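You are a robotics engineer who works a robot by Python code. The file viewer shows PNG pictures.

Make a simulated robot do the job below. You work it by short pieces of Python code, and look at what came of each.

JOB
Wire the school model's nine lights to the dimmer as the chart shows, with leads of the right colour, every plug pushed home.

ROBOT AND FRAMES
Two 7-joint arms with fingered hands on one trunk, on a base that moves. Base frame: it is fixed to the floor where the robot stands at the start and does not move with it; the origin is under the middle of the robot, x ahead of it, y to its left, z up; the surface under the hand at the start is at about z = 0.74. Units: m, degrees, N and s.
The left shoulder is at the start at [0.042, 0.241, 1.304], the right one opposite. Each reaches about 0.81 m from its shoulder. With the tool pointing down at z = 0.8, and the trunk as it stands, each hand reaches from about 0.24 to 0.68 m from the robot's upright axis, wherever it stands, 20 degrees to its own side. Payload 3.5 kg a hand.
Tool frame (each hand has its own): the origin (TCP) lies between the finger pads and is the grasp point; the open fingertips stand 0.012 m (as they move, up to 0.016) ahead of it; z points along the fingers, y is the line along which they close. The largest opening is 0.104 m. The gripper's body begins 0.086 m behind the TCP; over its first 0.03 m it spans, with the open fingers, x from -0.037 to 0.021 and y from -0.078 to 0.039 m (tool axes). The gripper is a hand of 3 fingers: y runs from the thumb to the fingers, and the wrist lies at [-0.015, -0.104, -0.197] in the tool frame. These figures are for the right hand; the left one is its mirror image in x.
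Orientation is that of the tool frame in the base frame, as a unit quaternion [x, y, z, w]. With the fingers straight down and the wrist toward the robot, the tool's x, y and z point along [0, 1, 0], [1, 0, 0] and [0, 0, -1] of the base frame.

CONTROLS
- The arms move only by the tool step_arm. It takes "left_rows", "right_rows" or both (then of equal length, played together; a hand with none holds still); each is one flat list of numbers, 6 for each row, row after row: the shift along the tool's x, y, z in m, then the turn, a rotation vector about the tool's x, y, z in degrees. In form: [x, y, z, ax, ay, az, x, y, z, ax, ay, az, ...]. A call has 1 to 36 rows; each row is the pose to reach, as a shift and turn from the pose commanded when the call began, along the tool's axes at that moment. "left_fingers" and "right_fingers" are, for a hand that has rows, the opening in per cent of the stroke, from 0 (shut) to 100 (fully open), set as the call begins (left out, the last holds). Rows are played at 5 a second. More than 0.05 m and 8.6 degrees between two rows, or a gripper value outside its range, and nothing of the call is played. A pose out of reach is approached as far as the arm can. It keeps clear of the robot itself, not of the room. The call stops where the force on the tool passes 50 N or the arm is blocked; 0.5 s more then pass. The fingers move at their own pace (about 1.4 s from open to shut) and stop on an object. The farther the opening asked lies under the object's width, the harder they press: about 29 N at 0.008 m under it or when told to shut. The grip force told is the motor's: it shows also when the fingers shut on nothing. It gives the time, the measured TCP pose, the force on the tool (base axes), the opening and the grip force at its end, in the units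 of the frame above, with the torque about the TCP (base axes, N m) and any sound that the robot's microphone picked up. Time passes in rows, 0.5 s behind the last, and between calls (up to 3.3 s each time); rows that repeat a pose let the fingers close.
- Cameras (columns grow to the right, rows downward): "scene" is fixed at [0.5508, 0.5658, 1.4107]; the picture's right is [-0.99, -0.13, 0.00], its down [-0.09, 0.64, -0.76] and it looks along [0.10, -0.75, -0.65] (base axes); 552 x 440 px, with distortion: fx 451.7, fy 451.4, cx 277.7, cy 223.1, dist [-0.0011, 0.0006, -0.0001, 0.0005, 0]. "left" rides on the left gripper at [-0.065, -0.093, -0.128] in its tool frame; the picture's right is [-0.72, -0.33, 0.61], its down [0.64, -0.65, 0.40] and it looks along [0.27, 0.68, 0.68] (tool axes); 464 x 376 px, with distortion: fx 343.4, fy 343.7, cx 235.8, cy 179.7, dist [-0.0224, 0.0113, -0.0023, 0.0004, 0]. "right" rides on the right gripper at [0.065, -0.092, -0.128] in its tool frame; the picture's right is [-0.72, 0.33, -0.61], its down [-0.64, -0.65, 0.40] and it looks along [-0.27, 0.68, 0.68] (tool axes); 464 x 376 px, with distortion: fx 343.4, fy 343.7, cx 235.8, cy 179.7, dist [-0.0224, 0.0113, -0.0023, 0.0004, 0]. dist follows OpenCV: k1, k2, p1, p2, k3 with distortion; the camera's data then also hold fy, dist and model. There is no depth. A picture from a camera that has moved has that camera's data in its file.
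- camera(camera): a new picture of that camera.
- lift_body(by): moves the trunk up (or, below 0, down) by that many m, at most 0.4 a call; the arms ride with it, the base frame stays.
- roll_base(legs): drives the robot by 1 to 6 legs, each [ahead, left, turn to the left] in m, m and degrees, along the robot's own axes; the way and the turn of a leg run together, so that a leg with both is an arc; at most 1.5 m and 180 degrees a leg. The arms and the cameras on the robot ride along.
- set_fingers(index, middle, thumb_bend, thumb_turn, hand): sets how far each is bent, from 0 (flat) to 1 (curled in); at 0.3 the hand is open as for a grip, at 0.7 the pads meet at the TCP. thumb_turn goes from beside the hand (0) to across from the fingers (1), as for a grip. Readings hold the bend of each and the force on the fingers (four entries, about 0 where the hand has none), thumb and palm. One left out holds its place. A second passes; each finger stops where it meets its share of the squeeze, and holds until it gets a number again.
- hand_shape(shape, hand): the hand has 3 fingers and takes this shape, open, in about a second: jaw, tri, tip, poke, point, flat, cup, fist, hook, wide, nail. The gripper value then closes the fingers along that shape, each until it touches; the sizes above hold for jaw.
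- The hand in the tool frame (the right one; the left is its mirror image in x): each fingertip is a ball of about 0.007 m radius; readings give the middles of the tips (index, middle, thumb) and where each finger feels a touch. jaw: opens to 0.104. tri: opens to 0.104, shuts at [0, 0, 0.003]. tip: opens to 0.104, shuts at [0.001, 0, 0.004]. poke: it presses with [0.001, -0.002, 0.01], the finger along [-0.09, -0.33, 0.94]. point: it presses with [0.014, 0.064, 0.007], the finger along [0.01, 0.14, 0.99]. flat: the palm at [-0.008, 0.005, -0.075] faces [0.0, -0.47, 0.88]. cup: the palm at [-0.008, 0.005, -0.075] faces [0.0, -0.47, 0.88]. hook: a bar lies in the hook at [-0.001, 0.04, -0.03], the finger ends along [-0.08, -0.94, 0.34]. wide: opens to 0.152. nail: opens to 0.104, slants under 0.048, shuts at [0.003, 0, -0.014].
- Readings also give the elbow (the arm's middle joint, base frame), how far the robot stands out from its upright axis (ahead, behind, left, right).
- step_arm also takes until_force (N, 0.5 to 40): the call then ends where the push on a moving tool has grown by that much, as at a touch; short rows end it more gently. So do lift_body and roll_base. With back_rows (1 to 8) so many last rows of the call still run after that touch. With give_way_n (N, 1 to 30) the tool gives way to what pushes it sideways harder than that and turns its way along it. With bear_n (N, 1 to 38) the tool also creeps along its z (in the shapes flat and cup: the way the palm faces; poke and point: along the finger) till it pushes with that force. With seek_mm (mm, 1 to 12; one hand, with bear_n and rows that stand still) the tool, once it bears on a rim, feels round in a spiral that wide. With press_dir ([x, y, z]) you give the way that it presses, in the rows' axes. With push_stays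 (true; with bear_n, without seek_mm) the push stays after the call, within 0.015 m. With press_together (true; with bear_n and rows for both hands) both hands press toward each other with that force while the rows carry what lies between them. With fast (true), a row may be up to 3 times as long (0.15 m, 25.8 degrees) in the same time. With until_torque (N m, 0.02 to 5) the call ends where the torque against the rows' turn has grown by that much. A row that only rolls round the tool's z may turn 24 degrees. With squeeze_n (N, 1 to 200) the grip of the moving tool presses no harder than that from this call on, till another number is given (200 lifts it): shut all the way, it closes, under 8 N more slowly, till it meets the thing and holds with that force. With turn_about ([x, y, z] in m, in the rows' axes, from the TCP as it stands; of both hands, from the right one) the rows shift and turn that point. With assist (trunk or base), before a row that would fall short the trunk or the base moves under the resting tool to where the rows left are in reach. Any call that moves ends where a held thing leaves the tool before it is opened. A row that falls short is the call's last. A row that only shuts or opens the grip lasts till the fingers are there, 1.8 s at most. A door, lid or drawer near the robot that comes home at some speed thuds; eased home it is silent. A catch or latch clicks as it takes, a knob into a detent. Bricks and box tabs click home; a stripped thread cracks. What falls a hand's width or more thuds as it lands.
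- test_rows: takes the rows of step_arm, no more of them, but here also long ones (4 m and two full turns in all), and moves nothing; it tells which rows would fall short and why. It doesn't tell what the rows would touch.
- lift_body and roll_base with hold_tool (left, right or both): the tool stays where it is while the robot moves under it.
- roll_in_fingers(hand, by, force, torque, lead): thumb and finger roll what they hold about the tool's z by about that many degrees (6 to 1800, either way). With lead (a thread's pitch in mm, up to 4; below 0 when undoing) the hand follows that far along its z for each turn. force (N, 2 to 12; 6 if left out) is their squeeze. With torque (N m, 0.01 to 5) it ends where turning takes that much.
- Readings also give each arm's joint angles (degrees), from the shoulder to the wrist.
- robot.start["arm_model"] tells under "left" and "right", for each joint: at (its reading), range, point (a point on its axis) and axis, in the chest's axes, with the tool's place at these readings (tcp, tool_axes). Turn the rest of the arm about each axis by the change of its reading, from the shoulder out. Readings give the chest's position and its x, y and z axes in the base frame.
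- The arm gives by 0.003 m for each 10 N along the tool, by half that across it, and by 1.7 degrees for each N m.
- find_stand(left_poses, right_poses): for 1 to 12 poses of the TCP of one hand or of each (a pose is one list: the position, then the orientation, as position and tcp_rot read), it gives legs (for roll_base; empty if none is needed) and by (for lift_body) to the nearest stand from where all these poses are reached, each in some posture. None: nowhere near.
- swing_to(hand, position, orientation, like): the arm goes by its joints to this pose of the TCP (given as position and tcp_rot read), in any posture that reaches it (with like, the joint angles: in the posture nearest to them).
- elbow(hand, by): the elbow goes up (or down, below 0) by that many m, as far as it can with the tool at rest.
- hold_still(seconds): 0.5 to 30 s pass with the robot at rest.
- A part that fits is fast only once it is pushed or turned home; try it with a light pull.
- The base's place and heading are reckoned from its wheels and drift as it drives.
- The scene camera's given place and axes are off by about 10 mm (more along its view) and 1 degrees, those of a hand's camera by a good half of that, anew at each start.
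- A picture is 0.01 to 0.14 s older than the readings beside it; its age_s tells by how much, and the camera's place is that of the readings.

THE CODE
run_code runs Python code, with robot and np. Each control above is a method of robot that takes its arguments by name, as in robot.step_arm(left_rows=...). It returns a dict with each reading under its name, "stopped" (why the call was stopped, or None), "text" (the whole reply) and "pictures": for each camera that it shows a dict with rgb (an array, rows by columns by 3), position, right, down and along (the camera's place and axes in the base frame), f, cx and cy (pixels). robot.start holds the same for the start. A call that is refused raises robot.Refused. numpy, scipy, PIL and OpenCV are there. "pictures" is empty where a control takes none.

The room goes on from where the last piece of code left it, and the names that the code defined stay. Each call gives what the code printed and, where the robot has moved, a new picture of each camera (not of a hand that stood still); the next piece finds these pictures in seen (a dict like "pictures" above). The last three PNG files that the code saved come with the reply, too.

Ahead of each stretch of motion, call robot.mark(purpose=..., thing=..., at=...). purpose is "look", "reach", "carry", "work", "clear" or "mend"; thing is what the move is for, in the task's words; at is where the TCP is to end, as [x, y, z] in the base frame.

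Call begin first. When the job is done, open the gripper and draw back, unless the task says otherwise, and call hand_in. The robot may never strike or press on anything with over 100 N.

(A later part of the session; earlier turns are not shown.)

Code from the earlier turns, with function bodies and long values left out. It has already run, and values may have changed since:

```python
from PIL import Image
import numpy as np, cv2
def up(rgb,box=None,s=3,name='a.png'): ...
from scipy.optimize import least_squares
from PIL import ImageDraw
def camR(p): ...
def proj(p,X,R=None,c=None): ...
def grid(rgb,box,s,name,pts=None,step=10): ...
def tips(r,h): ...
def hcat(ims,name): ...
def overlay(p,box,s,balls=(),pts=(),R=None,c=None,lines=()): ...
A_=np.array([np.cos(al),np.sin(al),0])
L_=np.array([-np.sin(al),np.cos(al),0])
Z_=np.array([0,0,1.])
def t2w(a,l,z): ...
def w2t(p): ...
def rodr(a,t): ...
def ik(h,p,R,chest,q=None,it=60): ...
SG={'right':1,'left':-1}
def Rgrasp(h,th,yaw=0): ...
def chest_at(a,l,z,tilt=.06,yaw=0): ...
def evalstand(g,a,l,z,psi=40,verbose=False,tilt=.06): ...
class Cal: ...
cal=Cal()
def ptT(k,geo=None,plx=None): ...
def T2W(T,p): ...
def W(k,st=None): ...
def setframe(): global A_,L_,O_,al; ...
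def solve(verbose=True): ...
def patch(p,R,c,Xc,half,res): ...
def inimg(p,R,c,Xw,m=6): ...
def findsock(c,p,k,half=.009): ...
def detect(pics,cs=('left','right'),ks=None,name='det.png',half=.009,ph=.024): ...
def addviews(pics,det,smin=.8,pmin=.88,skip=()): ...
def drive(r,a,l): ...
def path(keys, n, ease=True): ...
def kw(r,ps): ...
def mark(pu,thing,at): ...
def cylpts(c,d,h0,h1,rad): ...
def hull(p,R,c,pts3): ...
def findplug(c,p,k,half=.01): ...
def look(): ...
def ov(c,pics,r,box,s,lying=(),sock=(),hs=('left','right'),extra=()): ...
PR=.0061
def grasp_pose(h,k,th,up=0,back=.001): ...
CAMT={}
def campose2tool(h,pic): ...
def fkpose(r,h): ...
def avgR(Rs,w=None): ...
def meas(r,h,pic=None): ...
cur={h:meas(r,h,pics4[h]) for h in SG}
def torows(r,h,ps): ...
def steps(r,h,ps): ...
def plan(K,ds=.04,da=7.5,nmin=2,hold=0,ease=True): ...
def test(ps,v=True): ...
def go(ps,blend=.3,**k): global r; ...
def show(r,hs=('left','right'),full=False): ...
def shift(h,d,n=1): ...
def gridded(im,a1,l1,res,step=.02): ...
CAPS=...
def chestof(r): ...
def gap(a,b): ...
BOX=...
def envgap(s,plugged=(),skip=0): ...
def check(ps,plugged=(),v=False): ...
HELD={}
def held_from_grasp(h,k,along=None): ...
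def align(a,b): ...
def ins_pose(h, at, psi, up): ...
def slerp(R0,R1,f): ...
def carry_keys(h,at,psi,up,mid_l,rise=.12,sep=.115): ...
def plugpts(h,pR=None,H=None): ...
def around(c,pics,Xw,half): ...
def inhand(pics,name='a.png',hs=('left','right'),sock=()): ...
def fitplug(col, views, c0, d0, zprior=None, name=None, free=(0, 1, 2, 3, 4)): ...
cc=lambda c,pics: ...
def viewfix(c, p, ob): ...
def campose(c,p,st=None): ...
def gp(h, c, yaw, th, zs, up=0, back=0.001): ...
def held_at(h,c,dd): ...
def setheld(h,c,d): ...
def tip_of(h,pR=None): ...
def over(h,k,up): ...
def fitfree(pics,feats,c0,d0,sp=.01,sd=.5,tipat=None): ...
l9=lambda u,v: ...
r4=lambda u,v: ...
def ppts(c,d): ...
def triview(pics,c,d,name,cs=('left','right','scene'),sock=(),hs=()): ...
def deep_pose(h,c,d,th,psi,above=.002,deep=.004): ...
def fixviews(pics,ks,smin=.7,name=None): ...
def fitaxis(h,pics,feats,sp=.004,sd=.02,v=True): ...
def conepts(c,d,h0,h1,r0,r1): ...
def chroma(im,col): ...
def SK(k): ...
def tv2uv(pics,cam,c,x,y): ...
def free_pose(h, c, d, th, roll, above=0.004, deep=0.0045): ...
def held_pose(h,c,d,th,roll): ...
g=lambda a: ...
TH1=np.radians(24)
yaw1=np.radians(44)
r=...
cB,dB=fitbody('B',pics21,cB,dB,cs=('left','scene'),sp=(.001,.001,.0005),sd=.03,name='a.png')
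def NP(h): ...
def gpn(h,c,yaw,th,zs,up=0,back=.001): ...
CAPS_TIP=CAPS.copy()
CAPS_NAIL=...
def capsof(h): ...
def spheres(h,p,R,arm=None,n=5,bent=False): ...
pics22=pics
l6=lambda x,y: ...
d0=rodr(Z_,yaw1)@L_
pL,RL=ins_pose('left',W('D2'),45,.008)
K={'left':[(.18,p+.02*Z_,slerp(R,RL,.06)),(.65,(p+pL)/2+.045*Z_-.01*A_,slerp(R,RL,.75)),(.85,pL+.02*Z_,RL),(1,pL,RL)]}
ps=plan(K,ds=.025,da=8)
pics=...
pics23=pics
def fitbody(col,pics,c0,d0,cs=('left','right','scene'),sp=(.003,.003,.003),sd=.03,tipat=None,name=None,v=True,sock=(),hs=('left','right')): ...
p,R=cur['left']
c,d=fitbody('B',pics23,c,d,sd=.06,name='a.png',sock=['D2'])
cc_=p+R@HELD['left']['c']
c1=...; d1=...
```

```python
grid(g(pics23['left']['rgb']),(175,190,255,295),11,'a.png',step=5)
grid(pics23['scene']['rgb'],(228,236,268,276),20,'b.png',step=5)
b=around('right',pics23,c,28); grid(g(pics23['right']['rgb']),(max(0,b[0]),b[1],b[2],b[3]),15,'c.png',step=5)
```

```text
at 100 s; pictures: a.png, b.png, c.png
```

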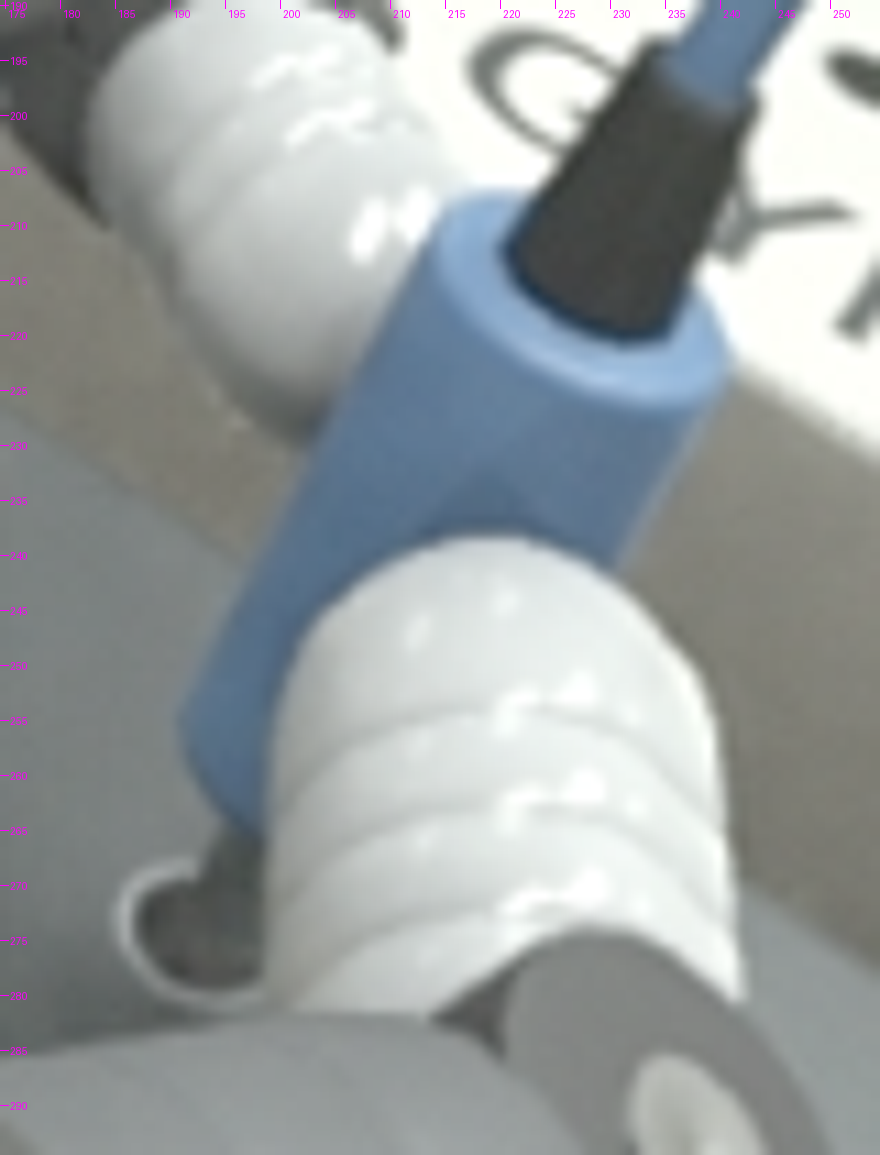

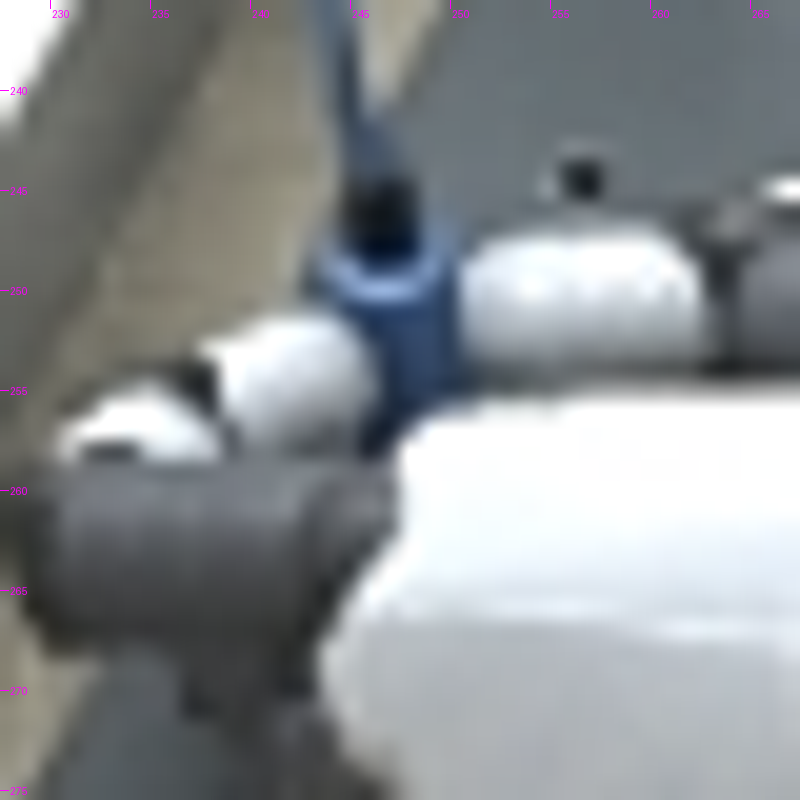

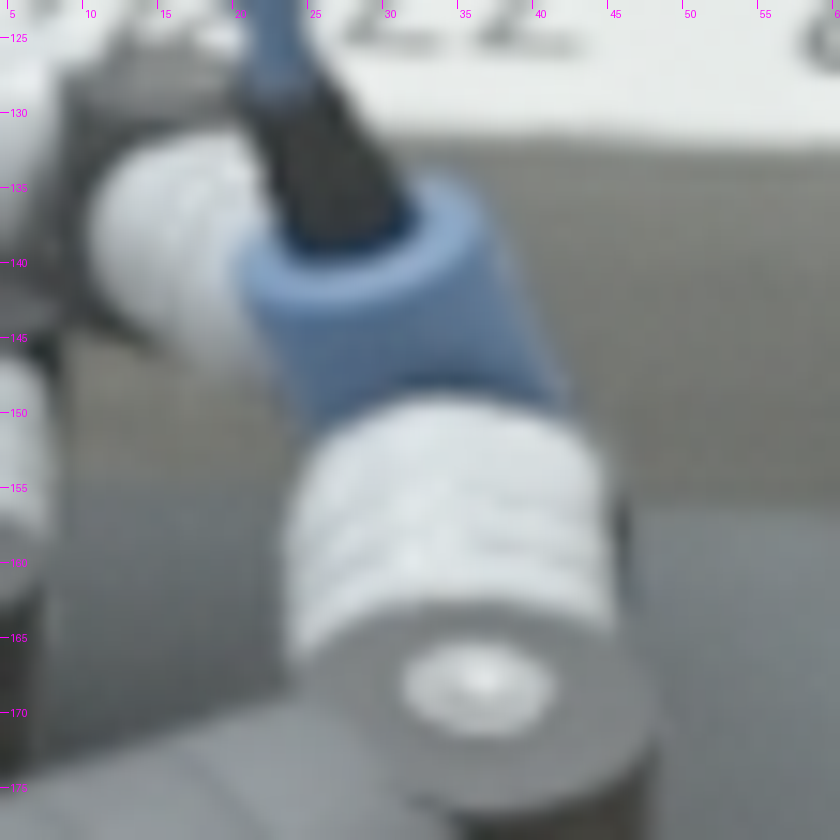

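```python
from scipy.ndimage import map_coordinates, gaussian_filter1d
DIM=np.array([.0062,.0130,.0038,.0026,.0105])  # body radius, half length, boot radii, boot length
def edgepts(c,d,cc_,dim):
    pr,hl,b0,b1,bl=dim; v=cc_-c; vp=v-(v@d)*d; D=np.linalg.norm(vp); e1=vp/D; e2=np.cross(d,e1); top=v@d<-hl
    P_=[];T_=[];K_=[]
    def circ(s,rad,an,k):
        for a in an: P_.append(c+s*d+rad*(np.cos(a)*e1+np.sin(a)*e2)); T_.append(-np.sin(a)*e1+np.cos(a)*e2); K_.append(k)
    for sg in(-1,1):
        a=sg*np.arccos(pr/D)
        for s in np.linspace(-hl+.0015,hl-.0015,12): P_.append(c+s*d+pr*(np.cos(a)*e1+np.sin(a)*e2)); T_.append(d); K_.append(0)
        for u in np.linspace(.45,.9,4):
            rad=b0+(b1-b0)*u; P_.append(c-(hl+u*bl)*d+rad*sg*e2); T_.append(-bl*d+(b1-b0)*sg*e2); K_.append(1)
    if top:
        circ(-hl+.0005,pr-.0001,np.radians(np.linspace(-75,75,9)),2); circ(-hl+.0002,pr-.0003,np.radians([-130,-115,-100,100,115,130]),3)
        circ(-hl,b0,np.radians(np.linspace(-80,80,7)),4); circ(hl-.0003,pr-.0002,np.radians(np.linspace(-75,75,9)),5)
    else:
        circ(-hl+.0003,pr-.0002,np.radians(np.linspace(-75,75,9)),3); circ(hl-.0004,pr-.0002,np.radians([-75,-55,-35,0,35,55,75,105,125,-105,-125]),5)
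    T_=np.array(T_); return np.array(P_),T_/np.linalg.norm(T_,axis=1)[:,None],np.array(K_)
def fitedge(pics,c0,d0,cs=('left','right','scene'),sp=.002,sd=.06,hs=('left','right'),name=None,sock=(),freedim=False,v=True,Pinv=None):
    sph=np.concatenate([spheres(h,*cur[h],n=10,bent=True) for h in hs]) if hs else np.zeros((0,4)); V=[]
    for cam in cs:
        p=pics[cam]; R,cc_=campose(cam,p)
        if inimg(p,R,cc_,c0,8): V.append((cam,p,R,cc_,(np.asarray(p['rgb'],float)/255)**.8))
    e1=np.cross(d0,[.9,.3,.1]); e1/=np.linalg.norm(e1); e2=np.cross(d0,e1)
    def cd(x): d=d0+x[3]*e1+x[4]*e2; return c0+x[:3],d/np.linalg.norm(d),DIM+(x[5:] if freedim else 0)
    x=np.zeros(10 if freedim else 5)
    for rng in(3,2.5,2,1.5,1.2,1.):
        c,d,dim=cd(x); M=[]
        for cam,p,R,cc_,img in V:
            Pw,Tw,Kk=edgepts(c,d,cc_,dim); uv=proj(p,Pw,R,cc_); t=proj(p,Pw+1e-4*Tw,R,cc_)-uv; t/=np.linalg.norm(t,axis=1)[:,None]; n=np.c_[-t[:,1],t[:,0]]
            ray_=Pw-cc_; L=np.linalg.norm(ray_,axis=1); ray_/=L[:,None]; ok=(uv>3).all(1)&(uv[:,0]<img.shape[1]-4)&(uv[:,1]<img.shape[0]-4)
            if len(sph):
                q=sph[:,:3]-cc_; al_=ray_@q.T; pe=np.sqrt(np.maximum(0,(q**2).sum(1)[None]-al_**2)); ok&=~((pe<sph[None,:,3]+.0008)&(al_<L[:,None]+.001)&(al_>.03)).any(1)
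            sc=min(1,max(.45,p['f']*.001/L.mean()/1.6)); o=np.arange(-5,5.01,.25); prof=0
            for w_ in(-.6,0,.6):
                q=uv[:,None]+o[None,:,None]*n[:,None]+w_*t[:,None]; prof=prof+np.stack([map_coordinates(img[...,k],[q[...,1],q[...,0]],order=1,mode='nearest') for k in range(3)],-1)/3
            G=gaussian_filter1d(prof,2.2,axis=1,order=1)*4; Gm=G.mean(2,keepdims=True); G=np.sqrt(Gm[...,0]**2+3*((G-Gm)**2).sum(2))
            pk=(G>=np.roll(G,1,1))&(G>=np.roll(G,-1,1)); Sx=G*pk*np.exp(-.5*(o/(rng*sc))**2); j=np.clip(Sx.argmax(1),1,len(o)-2); ii=np.arange(len(j))
            g0,g1,g2=G[ii,j-1],G[ii,j],G[ii,j+1]; off=o[j]+.25*np.clip((g0-g2)/(2*(g0-2*g1+g2)-1e-9),-.5,.5)
            w=np.clip(g1/.05,0,1)*ok*(np.abs(off)<1.6*rng*sc); M.append((uv+off[:,None]*n,n,w*(.7 if cam=='scene' else 1)))
        def f(x):
            c,d,dim=cd(x); o=[((proj(p,edgepts(c,d,cc_,dim)[0],R,cc_)-m[0])*m[1]).sum(1)*m[2]/.5 for (cam,p,R,cc_,img),m in zip(V,M) if len(edgepts(c,d,cc_,dim)[0])==len(m[0])]
            return np.concatenate(o+[x[:3]/sp if Pinv is None else Pinv@x[:3],x[3:5]/sd,x[5:]/.0005])
        s=least_squares(f,x,x_scale=np.r_[[.001]*3,.04,.04,[.0005]*(len(x)-5)],loss='cauchy',f_scale=1.2,max_nfev=12); x=s.x
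    c,d,dim=cd(x)
    if v: print('edge',[(V[i][0],round(M[i][2].sum())) for i in range(len(V))],'shift',(x[:3]*1e3).round(1),'c',w2t(c),'d',np.array([d@A_,d@L_,d[2]]).round(3),'tip',w2t(c+.022*d),'rms',np.sqrt(np.mean(s.fun**2)).round(2),dim*1e3 if freedim else '')
    ims=[]
    for (cam,p,R,cc_,img),m in zip(V,M):
        hw=int(.028*p['f']/np.linalg.norm(c-cc_)); b=around(cam,pics,c,hw); k=400/(2*hw); I=overlay(p,b,k,pts=[W(s_) for s_ in sock],R=R,c=cc_); dr=ImageDraw.Draw(I)
        for q_ in (cylpts(c,d,-dim[1],dim[1],dim[0]),cylpts(c,d,-dim[1],-dim[1],dim[0]),cylpts(c,d,.013,.022,.0022),conepts(c,d,-dim[1],-dim[1]-dim[4],dim[2],dim[3])): dr.polygon([tuple(y) for y in (hull(p,R,cc_,q_)-b[:2]+.5)*k],outline=(255,0,255))
        for q_,w in zip(m[0],m[2]):
            if w>.2: y=(q_-b[:2]+.5)*k; dr.ellipse([y[0]-1.2,y[1]-1.2,y[0]+1.2,y[1]+1.2],fill=(0,255,0))
        ims.append(I)
    if name: hcat(ims,name)
    fitedge.ims=ims
    return c,d
cP,dP=fitedge(pics23,np.array(W('POOL'))+.013*Z_-.0008*L_,-Z_+.05*L_,freedim=True,name='b.png')
c,d=fitedge(pics23,c1,d1,freedim=True,sock=['D2'],name='a.png')
c,d=fitedge(pics23,c1,-Z_,sock=['D2'])
```

```text
edge [('left', 63), ('right', 62), ('scene', 38)] shift [-0.7  0.4 -0.1] c [0.0962 0.0557 0.7919] d [ 0.035  0.025 -0.999] tip [0.097  0.0562 0.7699] rms 0.42 [ 6.2587 13.1496  3.3101  2.5981 10.4998]
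edge [('left', 45), ('right', 43), ('scene', 21)] shift [ 2.  -0.  -0.1] c [-0.0007  0.1665  0.8045] d [-0.067 -0.01  -0.998] tip [-0.0022  0.1663  0.7826] rms 0.37 [ 6.4169 13.0981  3.5229  2.5781 10.4984]
edge [('left', 46), ('right', 45), ('scene', 20)] shift [ 2.6  0.1 -0. ] c [-0.0002  0.1668  0.8046] d [-0.032  0.004 -0.999] tip [-0.0009  0.1669  0.7826] rms 0.57
at 100 s; pictures: b.png, a.png
```

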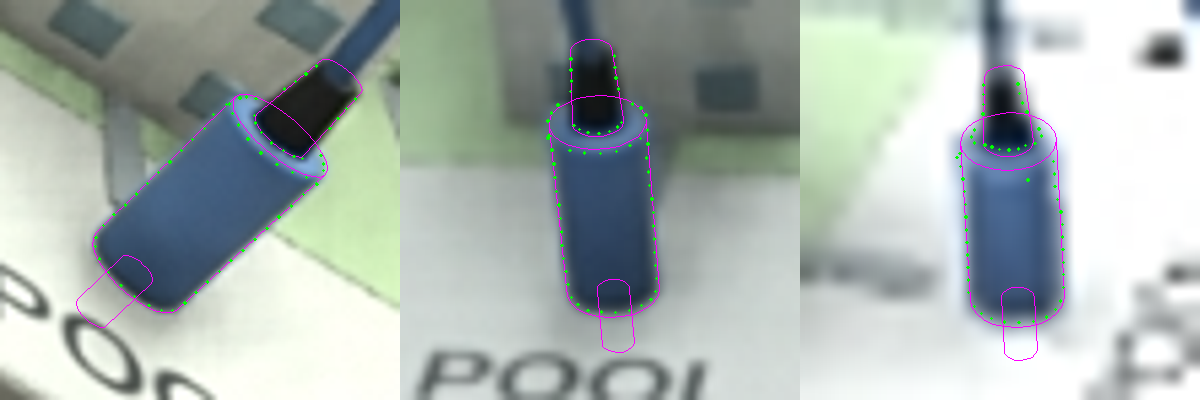

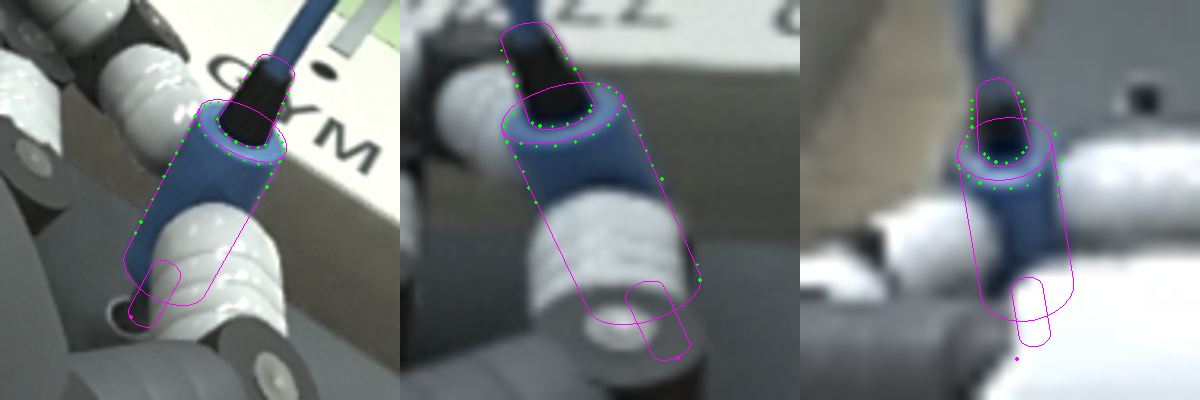

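```python
DIM=np.array([.00635,.0131,.00345,.0026,.0105]); PR=.0063
c,d=fitedge(pics23,c,d,sock=['D2']); c,d=fitedge(pics23,c,d,sock=['D2'])
setheld('left',c,d); print(HELD['left'])
def over(h,k,up,f=1):
    p,R=cur[h]; Rn=slerp(R,align(R@HELD[h]['d'],-Z_)@R,f); return W(k)+up*Z_-Rn@(HELD[h]['c']+.022*HELD[h]['d']),Rn
ps=plan({'left':[(.4,*over('left','D2',.0025)),(1,*over('left','D2',-.006))]},ds=.002,ease=False)
mark('work','blue lead plug into dimmer 2',ps['left'][-1][0]); go(ps,blend=0,until_force=3.5,left_fingers=0,squeeze_n=12); show(r,('left',)); print(w2t(tip_of('left')))
q,pics=look(); fixviews(pics,['LABS','YARD','GYM','D3','D4','HALL'],.6); p,R=cur['left']; c,d=fitedge(pics,p+R@HELD['left']['c'],R@HELD['left']['d'],sock=['D2'],name='a.png')
```

```text
edge [('left', 45), ('right', 44), ('scene', 21)] shift [-0.4 -0.1 -0.1] c [-0.0006  0.1666  0.8045] d [-0.055 -0.005 -0.998] tip [-0.0018  0.1665  0.7825] rms 0.37 
edge [('left', 45), ('right', 43), ('scene', 21)] shift [ 0. -0. -0.] c [-0.0006  0.1666  0.8045] d [-0.054 -0.005 -0.999] tip [-0.0018  0.1665  0.7825] rms 0.36 
{'c': array([-0.0004, -0.0008, -0.0101]), 'd': array([ 0.9293, -0.1119,  0.3519]), 'th': np.float64(0.4188790204786391)}
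t 103.2 stopped stopped in row 11 (left hand): the force on the tool changed by as much as was asked; the commanded pose now lies on the row's line, as far along as the tool got []
  left tcp [0.0087 0.1624 0.7923] cur [0.0079 0.1623 0.7924] F [-0.6, -2.1, 0.7] T [0.0, 0.0, 0.03] w 0.0075 g 9.5 ff [7.3, 0.0, 0.0, 0.1, 8.7, 0.0]
      tips [-0.0034, 0.0099, -0.014] [-0.0032, -0.0133, -0.0147] touch [[-0.003, 0.0054, -0.0123], None, [-0.0009, -0.0081, -0.0102]]
[0.0004 0.1679 0.7742]
left ['LABS', 'GYM', 'D3', 'HALL'] [ 0.5205 -1.2629  1.6924]
right ['LABS', 'YARD', 'GYM', 'D3', 'D4', 'HALL'] [-0.5556 -0.8104 -0.0631]
edge [('left', 48), ('right', 44), ('scene', 23)] shift [0.2 0.2 2.1] c [0.0005 0.1682 0.7982] d [-0.017 -0.01  -1.   ] tip [0.0001 0.168  0.7762] rms 0.42
at 103 s; pictures: scene, left, a.png
```

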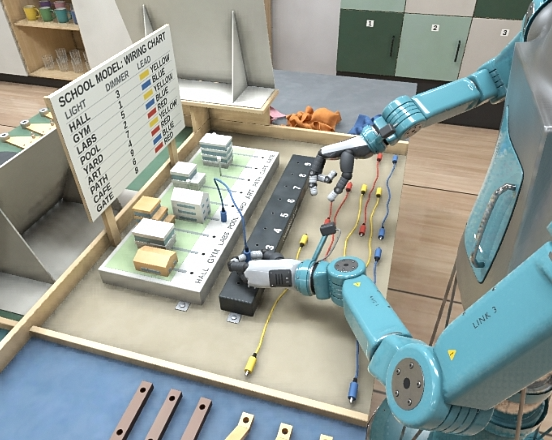

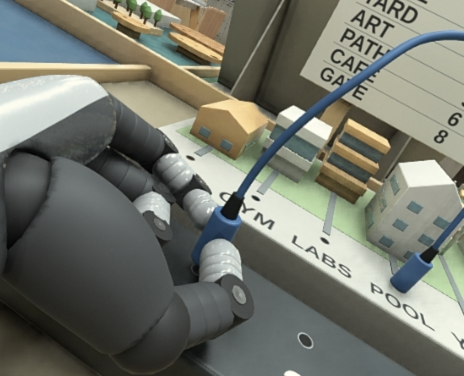

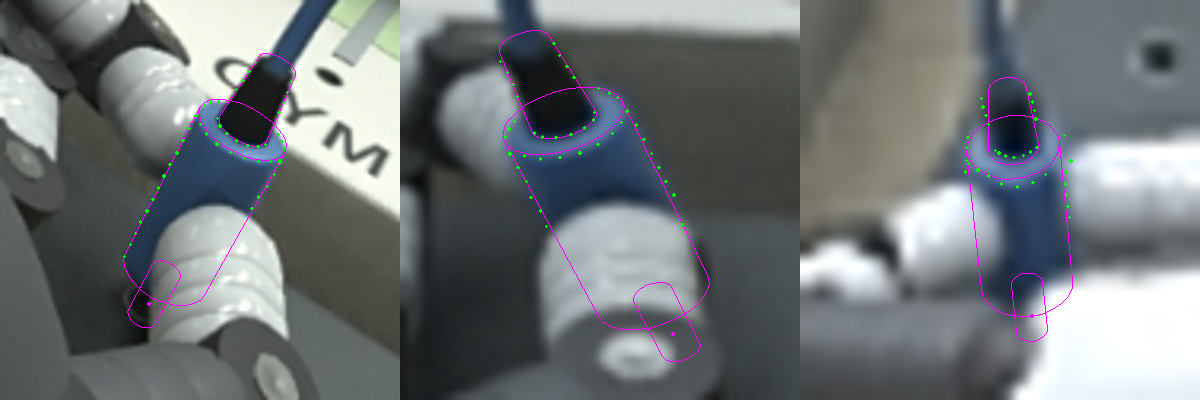

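```python
p,R=cur['left']; f_=R[:,2]*[1,1,0]; f_/=np.linalg.norm(f_)
ps={'left':[(p-.001*f_*i/8-.002*i*Z_,R) for i in range(1,9)]}
go(ps,blend=0,until_force=14,left_fingers=0,squeeze_n=18); show(r,('left',))
q,pics=look(); fixviews(pics,['LABS','YARD','GYM','D3','D4','HALL'],.6); c,d=fitedge(pics,W('D2')+.0135*Z_,-Z_,sock=['D2'],name='a.png')
```

```text
t 105.7 stopped stopped in row 8 (left hand): the force on the tool changed by as much as was asked; the commanded pose now lies on the row's line, as far along as the tool got ['heard: snap']
  left tcp [0.0081 0.1623 0.7839] cur [0.0077 0.1626 0.7839] F [0.4, -2.4, 2.7] T [0.06, 0.0, 0.0] w 0.0069 g 18.0 ff [13.9, 1.1, 0.1, 0.0, 16.3, 0.0]
      tips [-0.0038, 0.0087, -0.0149] [-0.0038, -0.0134, -0.0147] touch [[-0.0026, 0.0034, -0.0108], [0.0185, 0.0231, -0.0277], [-0.0017, -0.0079, -0.0112]]
left ['LABS', 'GYM', 'HALL'] [-0.059  -0.9556 -0.0845]
right ['LABS', 'YARD', 'GYM', 'D3', 'D4', 'HALL'] [-0.4872 -0.7106 -0.1753]
edge [('left', 50), ('right', 47), ('scene', 25)] shift [ 0.3  0.6 -1.1] c [0.0003 0.1685 0.7913] d [ 0.008 -0.005 -1.   ] tip [0.0004 0.1684 0.7693] rms 0.45
at 106 s; pictures: scene, left, a.png
```

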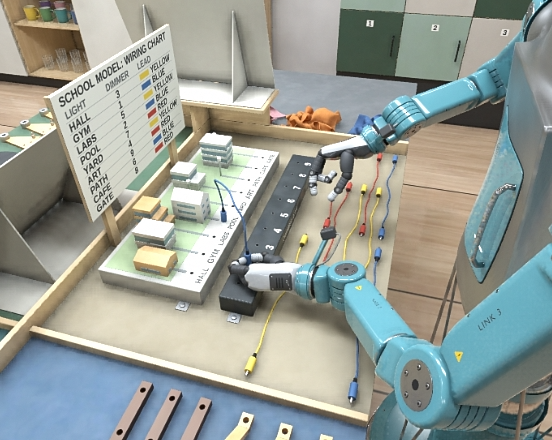

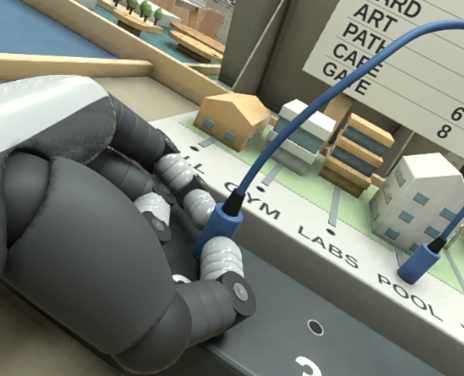

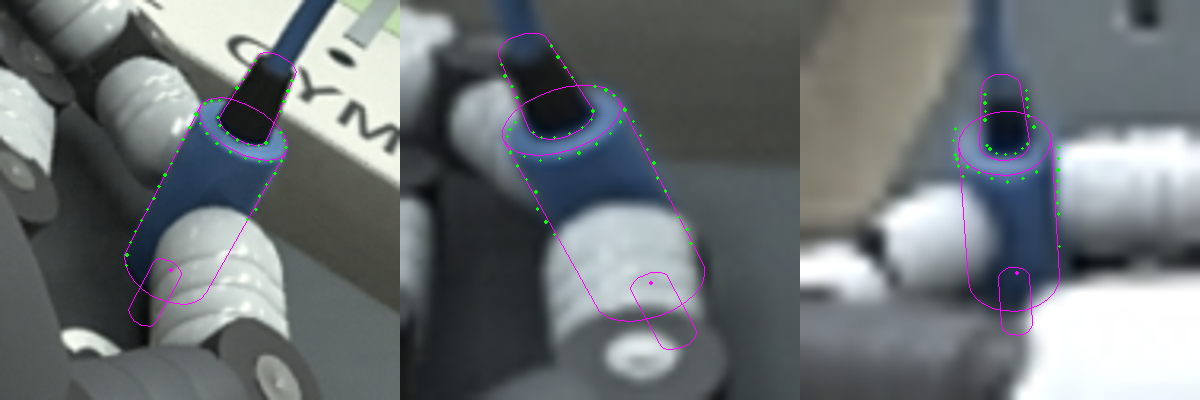

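```python
pics24=pics
grid(g(pics24['left']['rgb']),(90,90,270,340),4,'a.png',step=10)
grid(g(pics22['scene']['rgb']),(195,240,275,310),12,'b.png',step=5)
grid(g(pics24['scene']['rgb']),(215,240,295,300),12,'c.png',step=5)
print(r['left_fingertips'],r['left_bend'])
```

```text
[[-0.0038, 0.0087, -0.0149], [0.0092, -0.0021, -0.0589], [-0.0038, -0.0134, -0.0147]] [0.75, 1.0, 0.5, 1.0]
at 106 s; pictures: a.png, b.png, c.png
```

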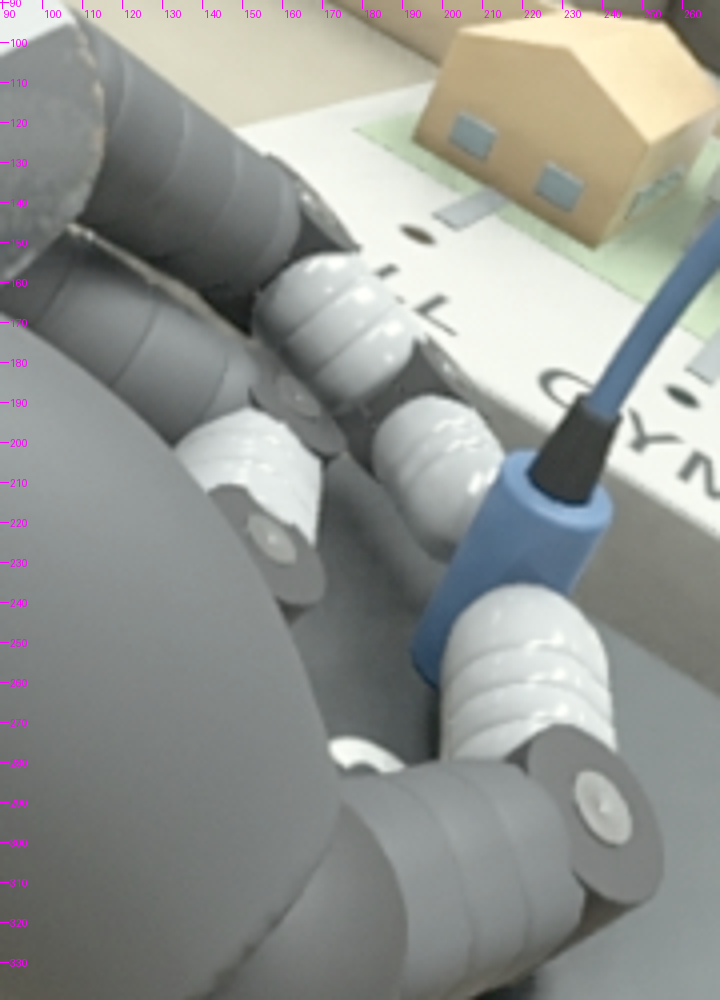

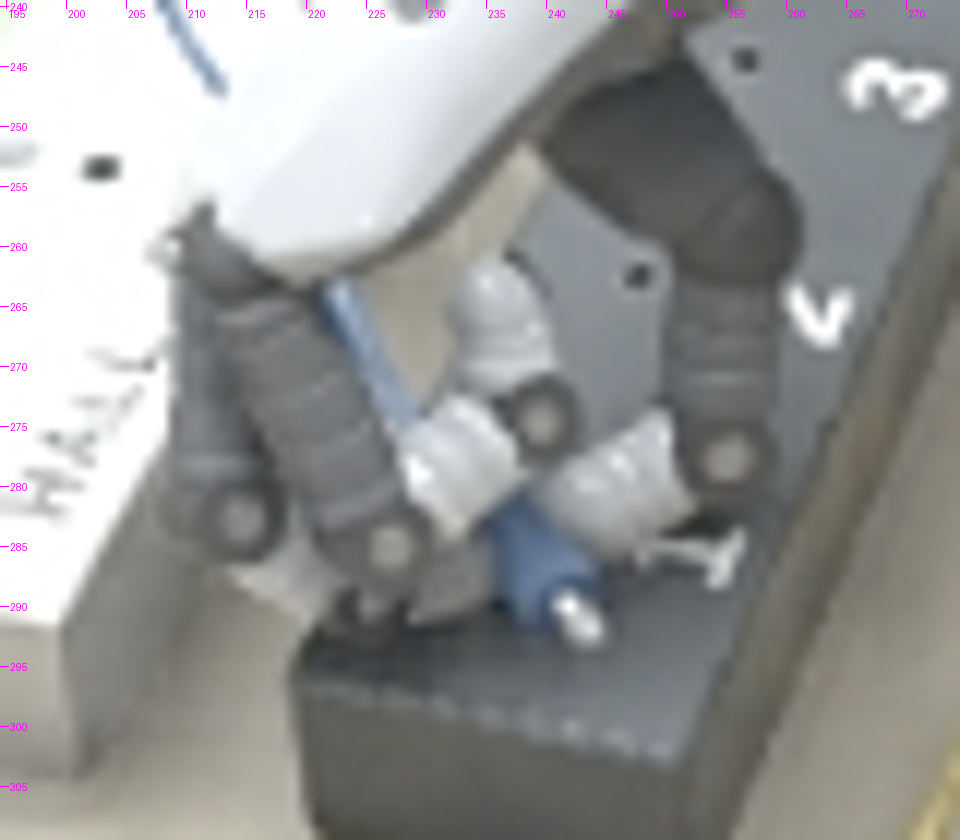

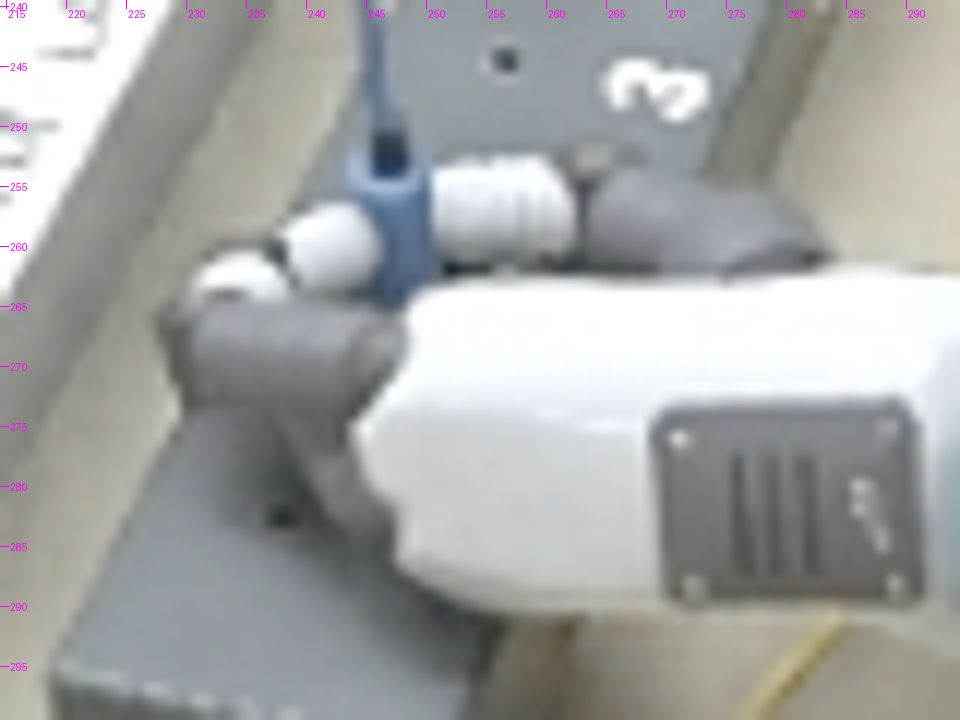

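```python
def toolcam(h,pics,cam):
    R_,c_=campose(cam,pics[cam]); Rt=camR(pics[h])@CAMT[h][1].T; Rh,ch_=campose(h,pics[h]); pt=pics[h]['position']+pics[h].get('fix',np.zeros(6))[:3]-Rt@CAMT[h][0]
    return Rt.T@R_,Rt.T@(c_-pt)
sc_=toolcam('left',pics22,'scene'); lc_=toolcam('left',pics24,'left')
for nm,us,ul,hw in(('iPIP',(214.2,282.6),(168,141),.0075),('iDIP',(225.3,290.2),(201,181),.007),('mPIP',(227,285),(163,189),.0075),('mDIP',(239.3,274.3),(157,224),.007),('tIP',(255,277.8),(240,291),.008)):
    f=lambda x:np.r_[proj(pics22['scene'],x+[hw,0,0],*sc_)[0]-us,(proj(pics24['left'],x-[hw,0,0],*lc_)[0]-ul)/2]
    s=least_squares(f,np.array([0,0,-.03]),x_scale=.001); print(nm,s.x,s.fun.round(1))
```

```text
iPIP [-0.0027  0.0438 -0.0359] [ 0.6  0.4 -0.1 -0.3]
iDIP [-0.001   0.0291 -0.0161] [-0.3 -0.1  0.   0.1]
mPIP [ 0.0116  0.0265 -0.0304] [-0.2 -0.1  0.   0.1]
mDIP [ 0.01   -0.0004 -0.0411] [-0.5 -0.1  0.   0.2]
tIP [ 0.0002 -0.0314 -0.0189] [ 0.  0. -0. -0.]
at 106 s; pictures: none, as the robot has not moved
```

```python
CAPS_NAIL=np.array([[.003,.011,-.0143,.001,.029,-.016,.0073],[.001,.029,-.016,.003,.044,-.036,.0075],[.003,.044,-.036,.009,.03,-.072,.0085],
[-.014,.028,-.072,-.0116,.0265,-.030,.0085],[-.0116,.0265,-.030,-.01,0,-.041,.008],[-.01,0,-.041,-.009,-.003,-.058,.007],
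[.002,-.013,-.0145,0,-.0314,-.019,.0078],[0,-.0314,-.019,.001,-.038,-.047,.009],[.001,-.038,-.047,.005,-.04,-.085,.015]]+CAPS_TIP[9:].tolist())
FORCE_SHAPE={}
def capsof(h): return (CAPS_NAIL if FORCE_SHAPE.get(h,r[h+'_shape'])=='nail' else CAPS_TIP).copy()
def arch(p0,p1,Ln=.29,n=30):
    # lead standing between two boot tops
    u=np.linspace(0,np.pi,n); base=p0+(p1-p0)*((1-np.cos(u))/2)[:,None]
    for H in np.arange(.14,0,-.003):
        Q=base+H*np.sin(u)[:,None]**.9*Z_
        if np.linalg.norm(np.diff(Q,axis=0),axis=1).sum()<=Ln: break
    return Q
def archof(a,b): return arch(W(a)+.037*Z_,W(b)+.037*Z_)
def archgap(s,pairs): return [(round(float(gap(s,np.c_[archof(a,b),np.full(30,.002)])),3),a) for a,b in pairs]
def envgap(s,plugged=(),n=3):
    q=w2t(s[:,:3]); out=[]
    for i,(a0,a1,l0,l1,z) in enumerate(BOX):
        d=np.linalg.norm(np.maximum(0,np.c_[np.maximum(a0-q[:,0],q[:,0]-a1),np.maximum(l0-q[:,1],q[:,1]-l1),q[:,2]-z]),axis=1)-s[:,3]; out.append((d.min(),f'box{i}'))
    for k in plugged:
        c=ptT(k); rr=np.linalg.norm(q[:,:2]-c[:2],axis=1); hh=q[:,2]-c[2]
        d=np.minimum(np.hypot(np.maximum(0,rr-.0064),np.maximum(0,hh-.026)),np.hypot(np.maximum(0,rr-.003),np.maximum(0,hh-.037)))-s[:,3]; out.append((d.min(),k))
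    out.sort(); return [(round(float(a),3),b) for a,b in out[:n]]
def nominal(h,th,above=.003):
    d=np.array([-SG[h]*np.cos(th),0,np.sin(th)]); return dict(c=np.array([.003*SG[h],-.001,-.0143])+.0037*np.array([SG[h]*np.sin(th),0,np.cos(th)])+above*d,d=d,th=th)
THN=np.radians(32); FORCE_SHAPE={'left':'nail','right':'nail'}; keep=dict(HELD)
for h in SG: HELD[h]=nominal(h,THN)
seq=[(.166,'Y2',.045,[('left','LABS',(70,80)),('right','D5',(30,45))]),(.28,'B2',0,[('left','GYM',(70,80)),('right','D1',(0,6,33))]),(.28,'Y1',0,[('left','HALL',(50,60,70)),('right','D3',(20,35))]),
(-.03,'R1',0,[('right','YARD',(65,80)),('left','D7',(20,35))]),(-.03,'Y3',0,[('right','ART',(65,80)),('left','D4',(0,6))]),
(-.25,'R2',0,[('right','PATH',(65,80)),('left','D9',(20,35))]),(-.25,'B3',0,[('right','CAFE',(65,80)),('left','D6',(0,6))]),(-.25,'R3',0,[('right','GATE',(65,80)),('left','D8',(0,6))])]
pairs=[('POOL','D2')]
for bl_,ld,sh,ins in seq:
    ch=chest_at(-.47,bl_,1.165,.153); print('==',ld,bl_); plugged=[x for p_ in pairs for x in p_]
    for h in SG:
        q,e,pts=ik(h,*gpn(h,W(ld+h[0].upper())+sh*L_,0,THN,.741),ch,it=80); print('  grasp',h,round(e,3),np.degrees(q).round(),w2t(pts[3]).round(2))
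    for h,k,psis in ins:
        for psi in psis:
            pR=ins_pose(h,W(k),psi,-.009); q,e,pts=ik(h,*pR,ch,np.radians([25,0,-35,80,-40,-55,120]),it=80); s=spheres(h,*pR)
            print('  ',h,k,psi,round(e,3),np.degrees(q).round(),[x for x in envgap(s,plugged,4) if x[1] not in('box0','box1')][:2],sorted(archgap(s,pairs))[:2])
    pairs.append((ins[0][1],ins[1][1]))
HELD.update(keep); FORCE_SHAPE={}
```

```text
== Y2 0.166
  grasp right 0.0 [-16.  22. -14. 130. -27. -76.  16.] [-0.54 -0.18  0.89]
  grasp left 0.0 [  3. -14. -53.  96. -61. -96.  30.] [-0.46  0.31  0.88]
   left LABS 70 0.0 [ 39.   3. -45.  67.  -0. -26.  95.] [(0.013, 'D2'), (0.029, 'box2')] [(0.003, 'POOL')]
   left LABS 80 0.0 [ 48.   9. -58.  63.  25. -17.  83.] [(0.018, 'box2'), (0.023, 'box3')] [(0.004, 'POOL')]
   right D5 30 0.0 [  1.   4. -19. 108. -39. -46. 114.] [(0.042, 'box12'), (0.103, 'POOL')] [(0.109, 'POOL')]
   right D5 45 0.0 [  2.  14. -17. 109. -15. -37.  98.] [(0.042, 'box12'), (0.1, 'POOL')] [(0.106, 'POOL')]
== B2 0.28
  grasp right 0.0 [-24.  15. -28. 135. -46. -79.  21.] [-0.59 -0.03  0.9 ]
  grasp left 0.0 [-15.  -5. -49. 116. -67. -88.  25.] [-0.55  0.47  0.88]
   left GYM 70 0.0 [ 43.  -6. -47.  57. -11. -24. 105.] [(-0.002, 'box2'), (0.03, 'box3')] [(0.032, 'POOL'), (0.052, 'LABS')]
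   left GYM 80 0.0 [ 50.  -1. -58.  53.  16. -17.  89.] [(-0.006, 'box2'), (0.023, 'box3')] [(0.044, 'POOL'), (0.054, 'LABS')]
   right D1 0 0.0 [ 20. -15. -41.  76. -68. -87. 153.] [(0.009, 'D2'), (0.042, 'box12')] [(0.016, 'POOL'), (0.124, 'LABS')]
   right D1 6 0.0 [ 17. -12. -41.  81. -67. -81. 149.] [(0.005, 'D2'), (0.042, 'box12')] [(0.011, 'POOL'), (0.121, 'LABS')]
   right D1 33 0.0 [  8.  -1. -34.  99. -51. -54. 126.] [(-0.006, 'D2'), (0.042, 'box12')] [(-0.004, 'POOL'), (0.1, 'LABS')]
== Y1 0.28
  grasp right 0.0 [  7.  11. -24. 113. -32. -83.  13.] [-0.43 -0.01  0.86]
  grasp left 0.0 [ 18.  -6. -43.  94. -44. -92.  25.] [-0.38  0.47  0.87]
   left HALL 50 0.0 [ 34.  -7. -41.  67. -37. -40. 125.] [(0.015, 'box2'), (0.021, 'D1')] [(0.008, 'GYM'), (0.048, 'POOL')]
   left HALL 60 0.0 [ 35.  -3. -41.  69. -21. -32. 110.] [(0.009, 'box2'), (0.027, 'D1')] [(0.014, 'GYM'), (0.064, 'POOL')]
   left HALL 70 0.0 [ 39.   3. -45.  67.  -1. -26.  96.] [(0.003, 'box2'), (0.033, 'D1')] [(0.024, 'GYM'), (0.073, 'POOL')]
   right D3 20 0.0 [  3.   1. -22. 105. -51. -55. 126.] [(0.021, 'D2'), (0.042, 'box12')] [(0.031, 'POOL'), (0.053, 'LABS')]
   right D3 35 0.0 [  1.   7. -17. 108. -31. -42. 108.] [(0.029, 'D2'), (0.042, 'box12')] [(0.038, 'POOL'), (0.05, 'LABS')]
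== R1 -0.03
  grasp right 0.0 [ -1.   1. -34. 116. -48. -86.  16.] [-0.48 -0.26  0.86]
  grasp left 0.0 [ -1.   1. -34. 116. -48. -86.  16.] [-0.48  0.2   0.86]
   right YARD 65 0.0 [ 35.   3. -41.  72.  -7. -29.  98.] [(0.03, 'D5'), (0.042, 'box5')] [(0.026, 'LABS'), (0.051, 'POOL')]
   right YARD 80 0.0 [ 48.  13. -59.  65.  29. -17.  82.] [(0.035, 'box5'), (0.039, 'D5')] [(0.044, 'LABS'), (0.054, 'POOL')]
   left D7 20 0.0 [ 28. -21. -56.  62. -60. -80. 156.] [(0.042, 'box12'), (0.047, 'D5')] [(0.053, 'LABS'), (0.146, 'POOL')]
   left D7 35 0.0 [ 23. -12. -53.  76. -56. -65. 142.] [(0.042, 'box12'), (0.047, 'D5')] [(0.05, 'LABS'), (0.138, 'POOL')]
== Y3 -0.03
  grasp right 0.0 [-16.   3. -38. 125. -56. -84.  19.] [-0.55 -0.27  0.88]
  grasp left 0.0 [-17.   3. -38. 126. -57. -83.  19.] [-0.56  0.21  0.88]
   right ART 65 0.0 [ 33.  11. -38.  77.   3. -28.  92.] [(0.008, 'D7'), (0.033, 'box7')] [(-0.004, 'YARD'), (0.069, 'LABS')]
   right ART 80 0.0 [ 50.  23. -63.  70.  38. -13.  79.] [(0.026, 'D7'), (0.028, 'box7')] [(0.004, 'YARD'), (0.08, 'LABS')]
   left D4 0 0.0 [ 17. -12. -38.  82. -68. -84. 150.] [(0.009, 'D3'), (0.012, 'D5')] [(0.016, 'HALL'), (0.021, 'LABS')]
   left D4 6 0.0 [ 15.  -9. -38.  87. -66. -78. 146.] [(0.005, 'D3'), (0.014, 'D5')] [(0.011, 'HALL'), (0.025, 'LABS')]
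== R2 -0.25
  grasp right 0.0 [  8.  -4. -39. 105. -48. -90.  20.] [-0.43 -0.45  0.86]
  grasp left 0.0 [  1.   6. -27. 117. -40. -83.  13.] [-0.47  0.01  0.86]
   right PATH 65 0.0 [ 43. -12. -47.  51. -27. -27. 119.] [(0.03, 'D7'), (0.031, 'box8')] [(0.026, 'YARD'), (0.051, 'ART')]
   right PATH 80 0.0 [ 51.  -6. -58.  47.  12. -15.  92.] [(0.022, 'box8'), (0.03, 'box7')] [(0.044, 'YARD'), (0.054, 'ART')]
   left D9 20 0.0 [ 15.  -8. -43.  87. -62. -71. 141.] [(0.042, 'box12'), (0.047, 'D7')] [(0.053, 'YARD'), (0.146, 'ART')]
   left D9 35 0.0 [ 11.  -2. -38.  96. -52. -55. 127.] [(0.042, 'box12'), (0.047, 'D7')] [(0.05, 'YARD'), (0.138, 'ART')]
== B3 -0.25
  grasp right 0.0 [-17.  -2. -45. 120. -65. -86.  23.] [-0.56 -0.46  0.88]
  grasp left 0.0 [-22.  10. -33. 132. -52. -80.  20.] [-0.58  0.03  0.89]
   right CAFE 65 0.0 [ 38.  -4. -44.  64. -16. -29. 107.] [(0.008, 'D9'), (0.033, 'box8')] [(-0.004, 'PATH'), (0.069, 'YARD')]
   right CAFE 80 0.0 [ 49.   4. -58.  59.  21. -17.  86.] [(0.022, 'box8'), (0.026, 'D9')] [(0.004, 'PATH'), (0.08, 'YARD')]
   left D6 0 0.0 [  9.  -4. -24.  97. -64. -72. 140.] [(0.009, 'D5'), (0.012, 'D7')] [(0.016, 'LABS'), (0.021, 'YARD')]
   left D6 6 0.0 [  6.  -2. -23. 100. -60. -66. 136.] [(0.005, 'D5'), (0.014, 'D7')] [(0.011, 'LABS'), (0.025, 'YARD')]
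== R3 -0.25
  grasp right 0.0 [ -9.  -3. -43. 117. -59. -87.  21.] [-0.52 -0.45  0.87]
  grasp left 0.0 [-15.   8. -30. 128. -47. -81.  16.] [-0.55  0.02  0.88]
   right GATE 65 0.0 [ 35.   4. -40.  72.  -6. -29.  98.] [(0.03, 'D9'), (0.042, 'CAFE')] [(0.026, 'PATH'), (0.051, 'CAFE')]
   right GATE 80 0.0 [ 48.  14. -59.  66.  29. -17.  82.] [(0.039, 'D9'), (0.041, 'box10')] [(0.044, 'PATH'), (0.054, 'CAFE')]
   left D8 0 0.0 [ 18. -12. -38.  81. -68. -84. 151.] [(0.009, 'D7'), (0.012, 'D9')] [(0.016, 'YARD'), (0.021, 'PATH')]
   left D8 6 0.0 [ 15. -10. -38.  86. -66. -79. 146.] [(0.005, 'D7'), (0.014, 'D9')] [(0.011, 'YARD'), (0.025, 'PATH')]
at 106 s; pictures: none, as the robot has not moved
```

```python
mark('work','blue lead plug in dimmer 2',cur['left'][0]+.004*Z_)
go({'left':shift('left',.007*Z_,4)},blend=0,until_force=5); show(r,('left',))
q,pics=look(); fixviews(pics,['LABS','YARD','GYM','D3','D4','HALL'],.6); c,d=fitedge(pics,W('D2')+.0135*Z_,-Z_,sock=['D2'])
PLUGGED=['POOL','D2']; PAIRS=[('POOL','D2')]; cal.used=list(PLUGGED)
if w2t(c)[2]<.7935:
    p,R=cur['left']; RgL=Rgrasp('left',np.radians(15))
    pg,Rg=gp('right',W('Y2L'),0,np.radians(-8),.741,.03,back=0)
    K={'left':[(.14,p,R),(.4,p-.035*R[:,2]+.006*Z_,R),(1,t2w(-.17,.33,.87),slerp(R,RgL,.8))],'right':[(.35,*cur['right']),(1,pg+.05*Z_,Rg)]}
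    ps=plan(K,ds=.035,da=8); check(ps,PLUGGED)
    if test(ps):
        mark('clear','blue lead plug in dimmer 2',ps['left'][-1][0]); go(ps,left_fingers=22,right_fingers=20); show(r,full=True)
        r=robot.lift_body(by=-.04)
        for h in SG: cur[h]=meas(r,h)
        show(r); print(w2t(r['chest position']),r['chest axes'])
```

```text
t 107.0 stopped stopped in row 4 (left hand): the force on the tool changed by as much as was asked; the commanded pose now lies on the row's line, as far along as the tool got []
  left tcp [0.0066 0.162  0.7856] cur [0.0073 0.1624 0.7856] F [1.5, -2.9, 0.1] T [0.0, -0.01, 0.0] w 0.0065 g 18.2 ff [14.4, 0.1, 0.0, 0.0, 16.3, 0.1]
      tips [-0.0024, 0.0098, -0.014] [-0.0026, -0.0131, -0.015] touch [[-0.0007, 0.0049, -0.0109], None, [-0.0013, -0.0078, -0.0104]]
left ['LABS', 'GYM', 'HALL'] [ 0.4579  0.1429 -0.3445]
right ['LABS', 'YARD', 'GYM', 'D3', 'D4', 'HALL'] [-0.471  -0.6784 -0.2195]
edge [('left', 47), ('right', 48), ('scene', 24)] shift [-0.7  0.1 -0.6] c [-0.0007  0.1679  0.7918] d [ 0.025 -0.002 -1.   ] tip [-0.0002  0.1679  0.7698] rms 0.49 
hand gap 0.032 joint margin 0.3 env {'right': [(0.08, 'box0'), (0.081, 'box12'), (0.147, 'D2')], 'left': [(-0.002, 'D2'), (0.002, 'box0'), (0.037, 'box12')]}
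20 rows: every row is in reach
t 112.3 stopped None []
  left tcp [-0.1697  0.332   0.8688] cur [-0.1699  0.3306  0.8696] F [0.5, -0.1, -0.6] T [0.0, 0.07, 0.0] w 0.0226 g 0.0 ff [0.0, 0.0, 0.0, 0.0, 0.0, 0.0]
      tips [-0.0021, 0.0187, -0.0125] [-0.0019, -0.0206, -0.0151] touch None
      q [38.9, 45.9, -73.5, 143.8, -0.9, -100.7, 84.0] elbow [-0.337  0.606  1.011]
  right tcp [-0.1819  0.1312  0.8332] cur [-0.1813  0.1312  0.8337] F [0.4, 0.4, 0.7] T [-0.04, 0.03, -0.03] w 0.0225 g 0.1 ff [0.0, 0.1, 0.1, 0.0, 0.0, 0.0]
      tips [0.0005, 0.0165, 0.0042] [-0.0003, -0.0181, 0.0029] touch None
      q [24.3, 22.5, -63.4, 130.7, -6.1, -96.3, 69.0] elbow [-0.364 -0.165  0.93 ]
t 113.4 stopped None []
  left tcp [-0.1679  0.3307  0.8204] cur [-0.1679  0.3307  0.8204] F [0.6, -0.5, -0.2] T [0.05, 0.03, 0.04] w 0.0227 g 0.0 ff [0.1, 0.0, 0.1, 0.0, 0.0, 0.1]
      tips [-0.0021, 0.0187, -0.0125] [-0.0019, -0.0206, -0.0151] touch None
  right tcp [-0.1817  0.1306  0.7935] cur [-0.1817  0.1306  0.7935] F [0.1, -0.7, 0.1] T [0.0, 0.0, -0.02] w 0.0225 g 0.1 ff [0.0, 0.0, 0.0, 0.0, 0.1, 0.0]
      tips [-0.0009, 0.0182, 0.004] [-0.0003, -0.0181, 0.0029] touch None
[-0.4681  0.1689  1.1649] [[0.9779, -0.1324, -0.1621], [0.1341, 0.991, 0.0], [0.1606, -0.0217, 0.9868]]
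at 113 s; pictures: scene, right, left
```

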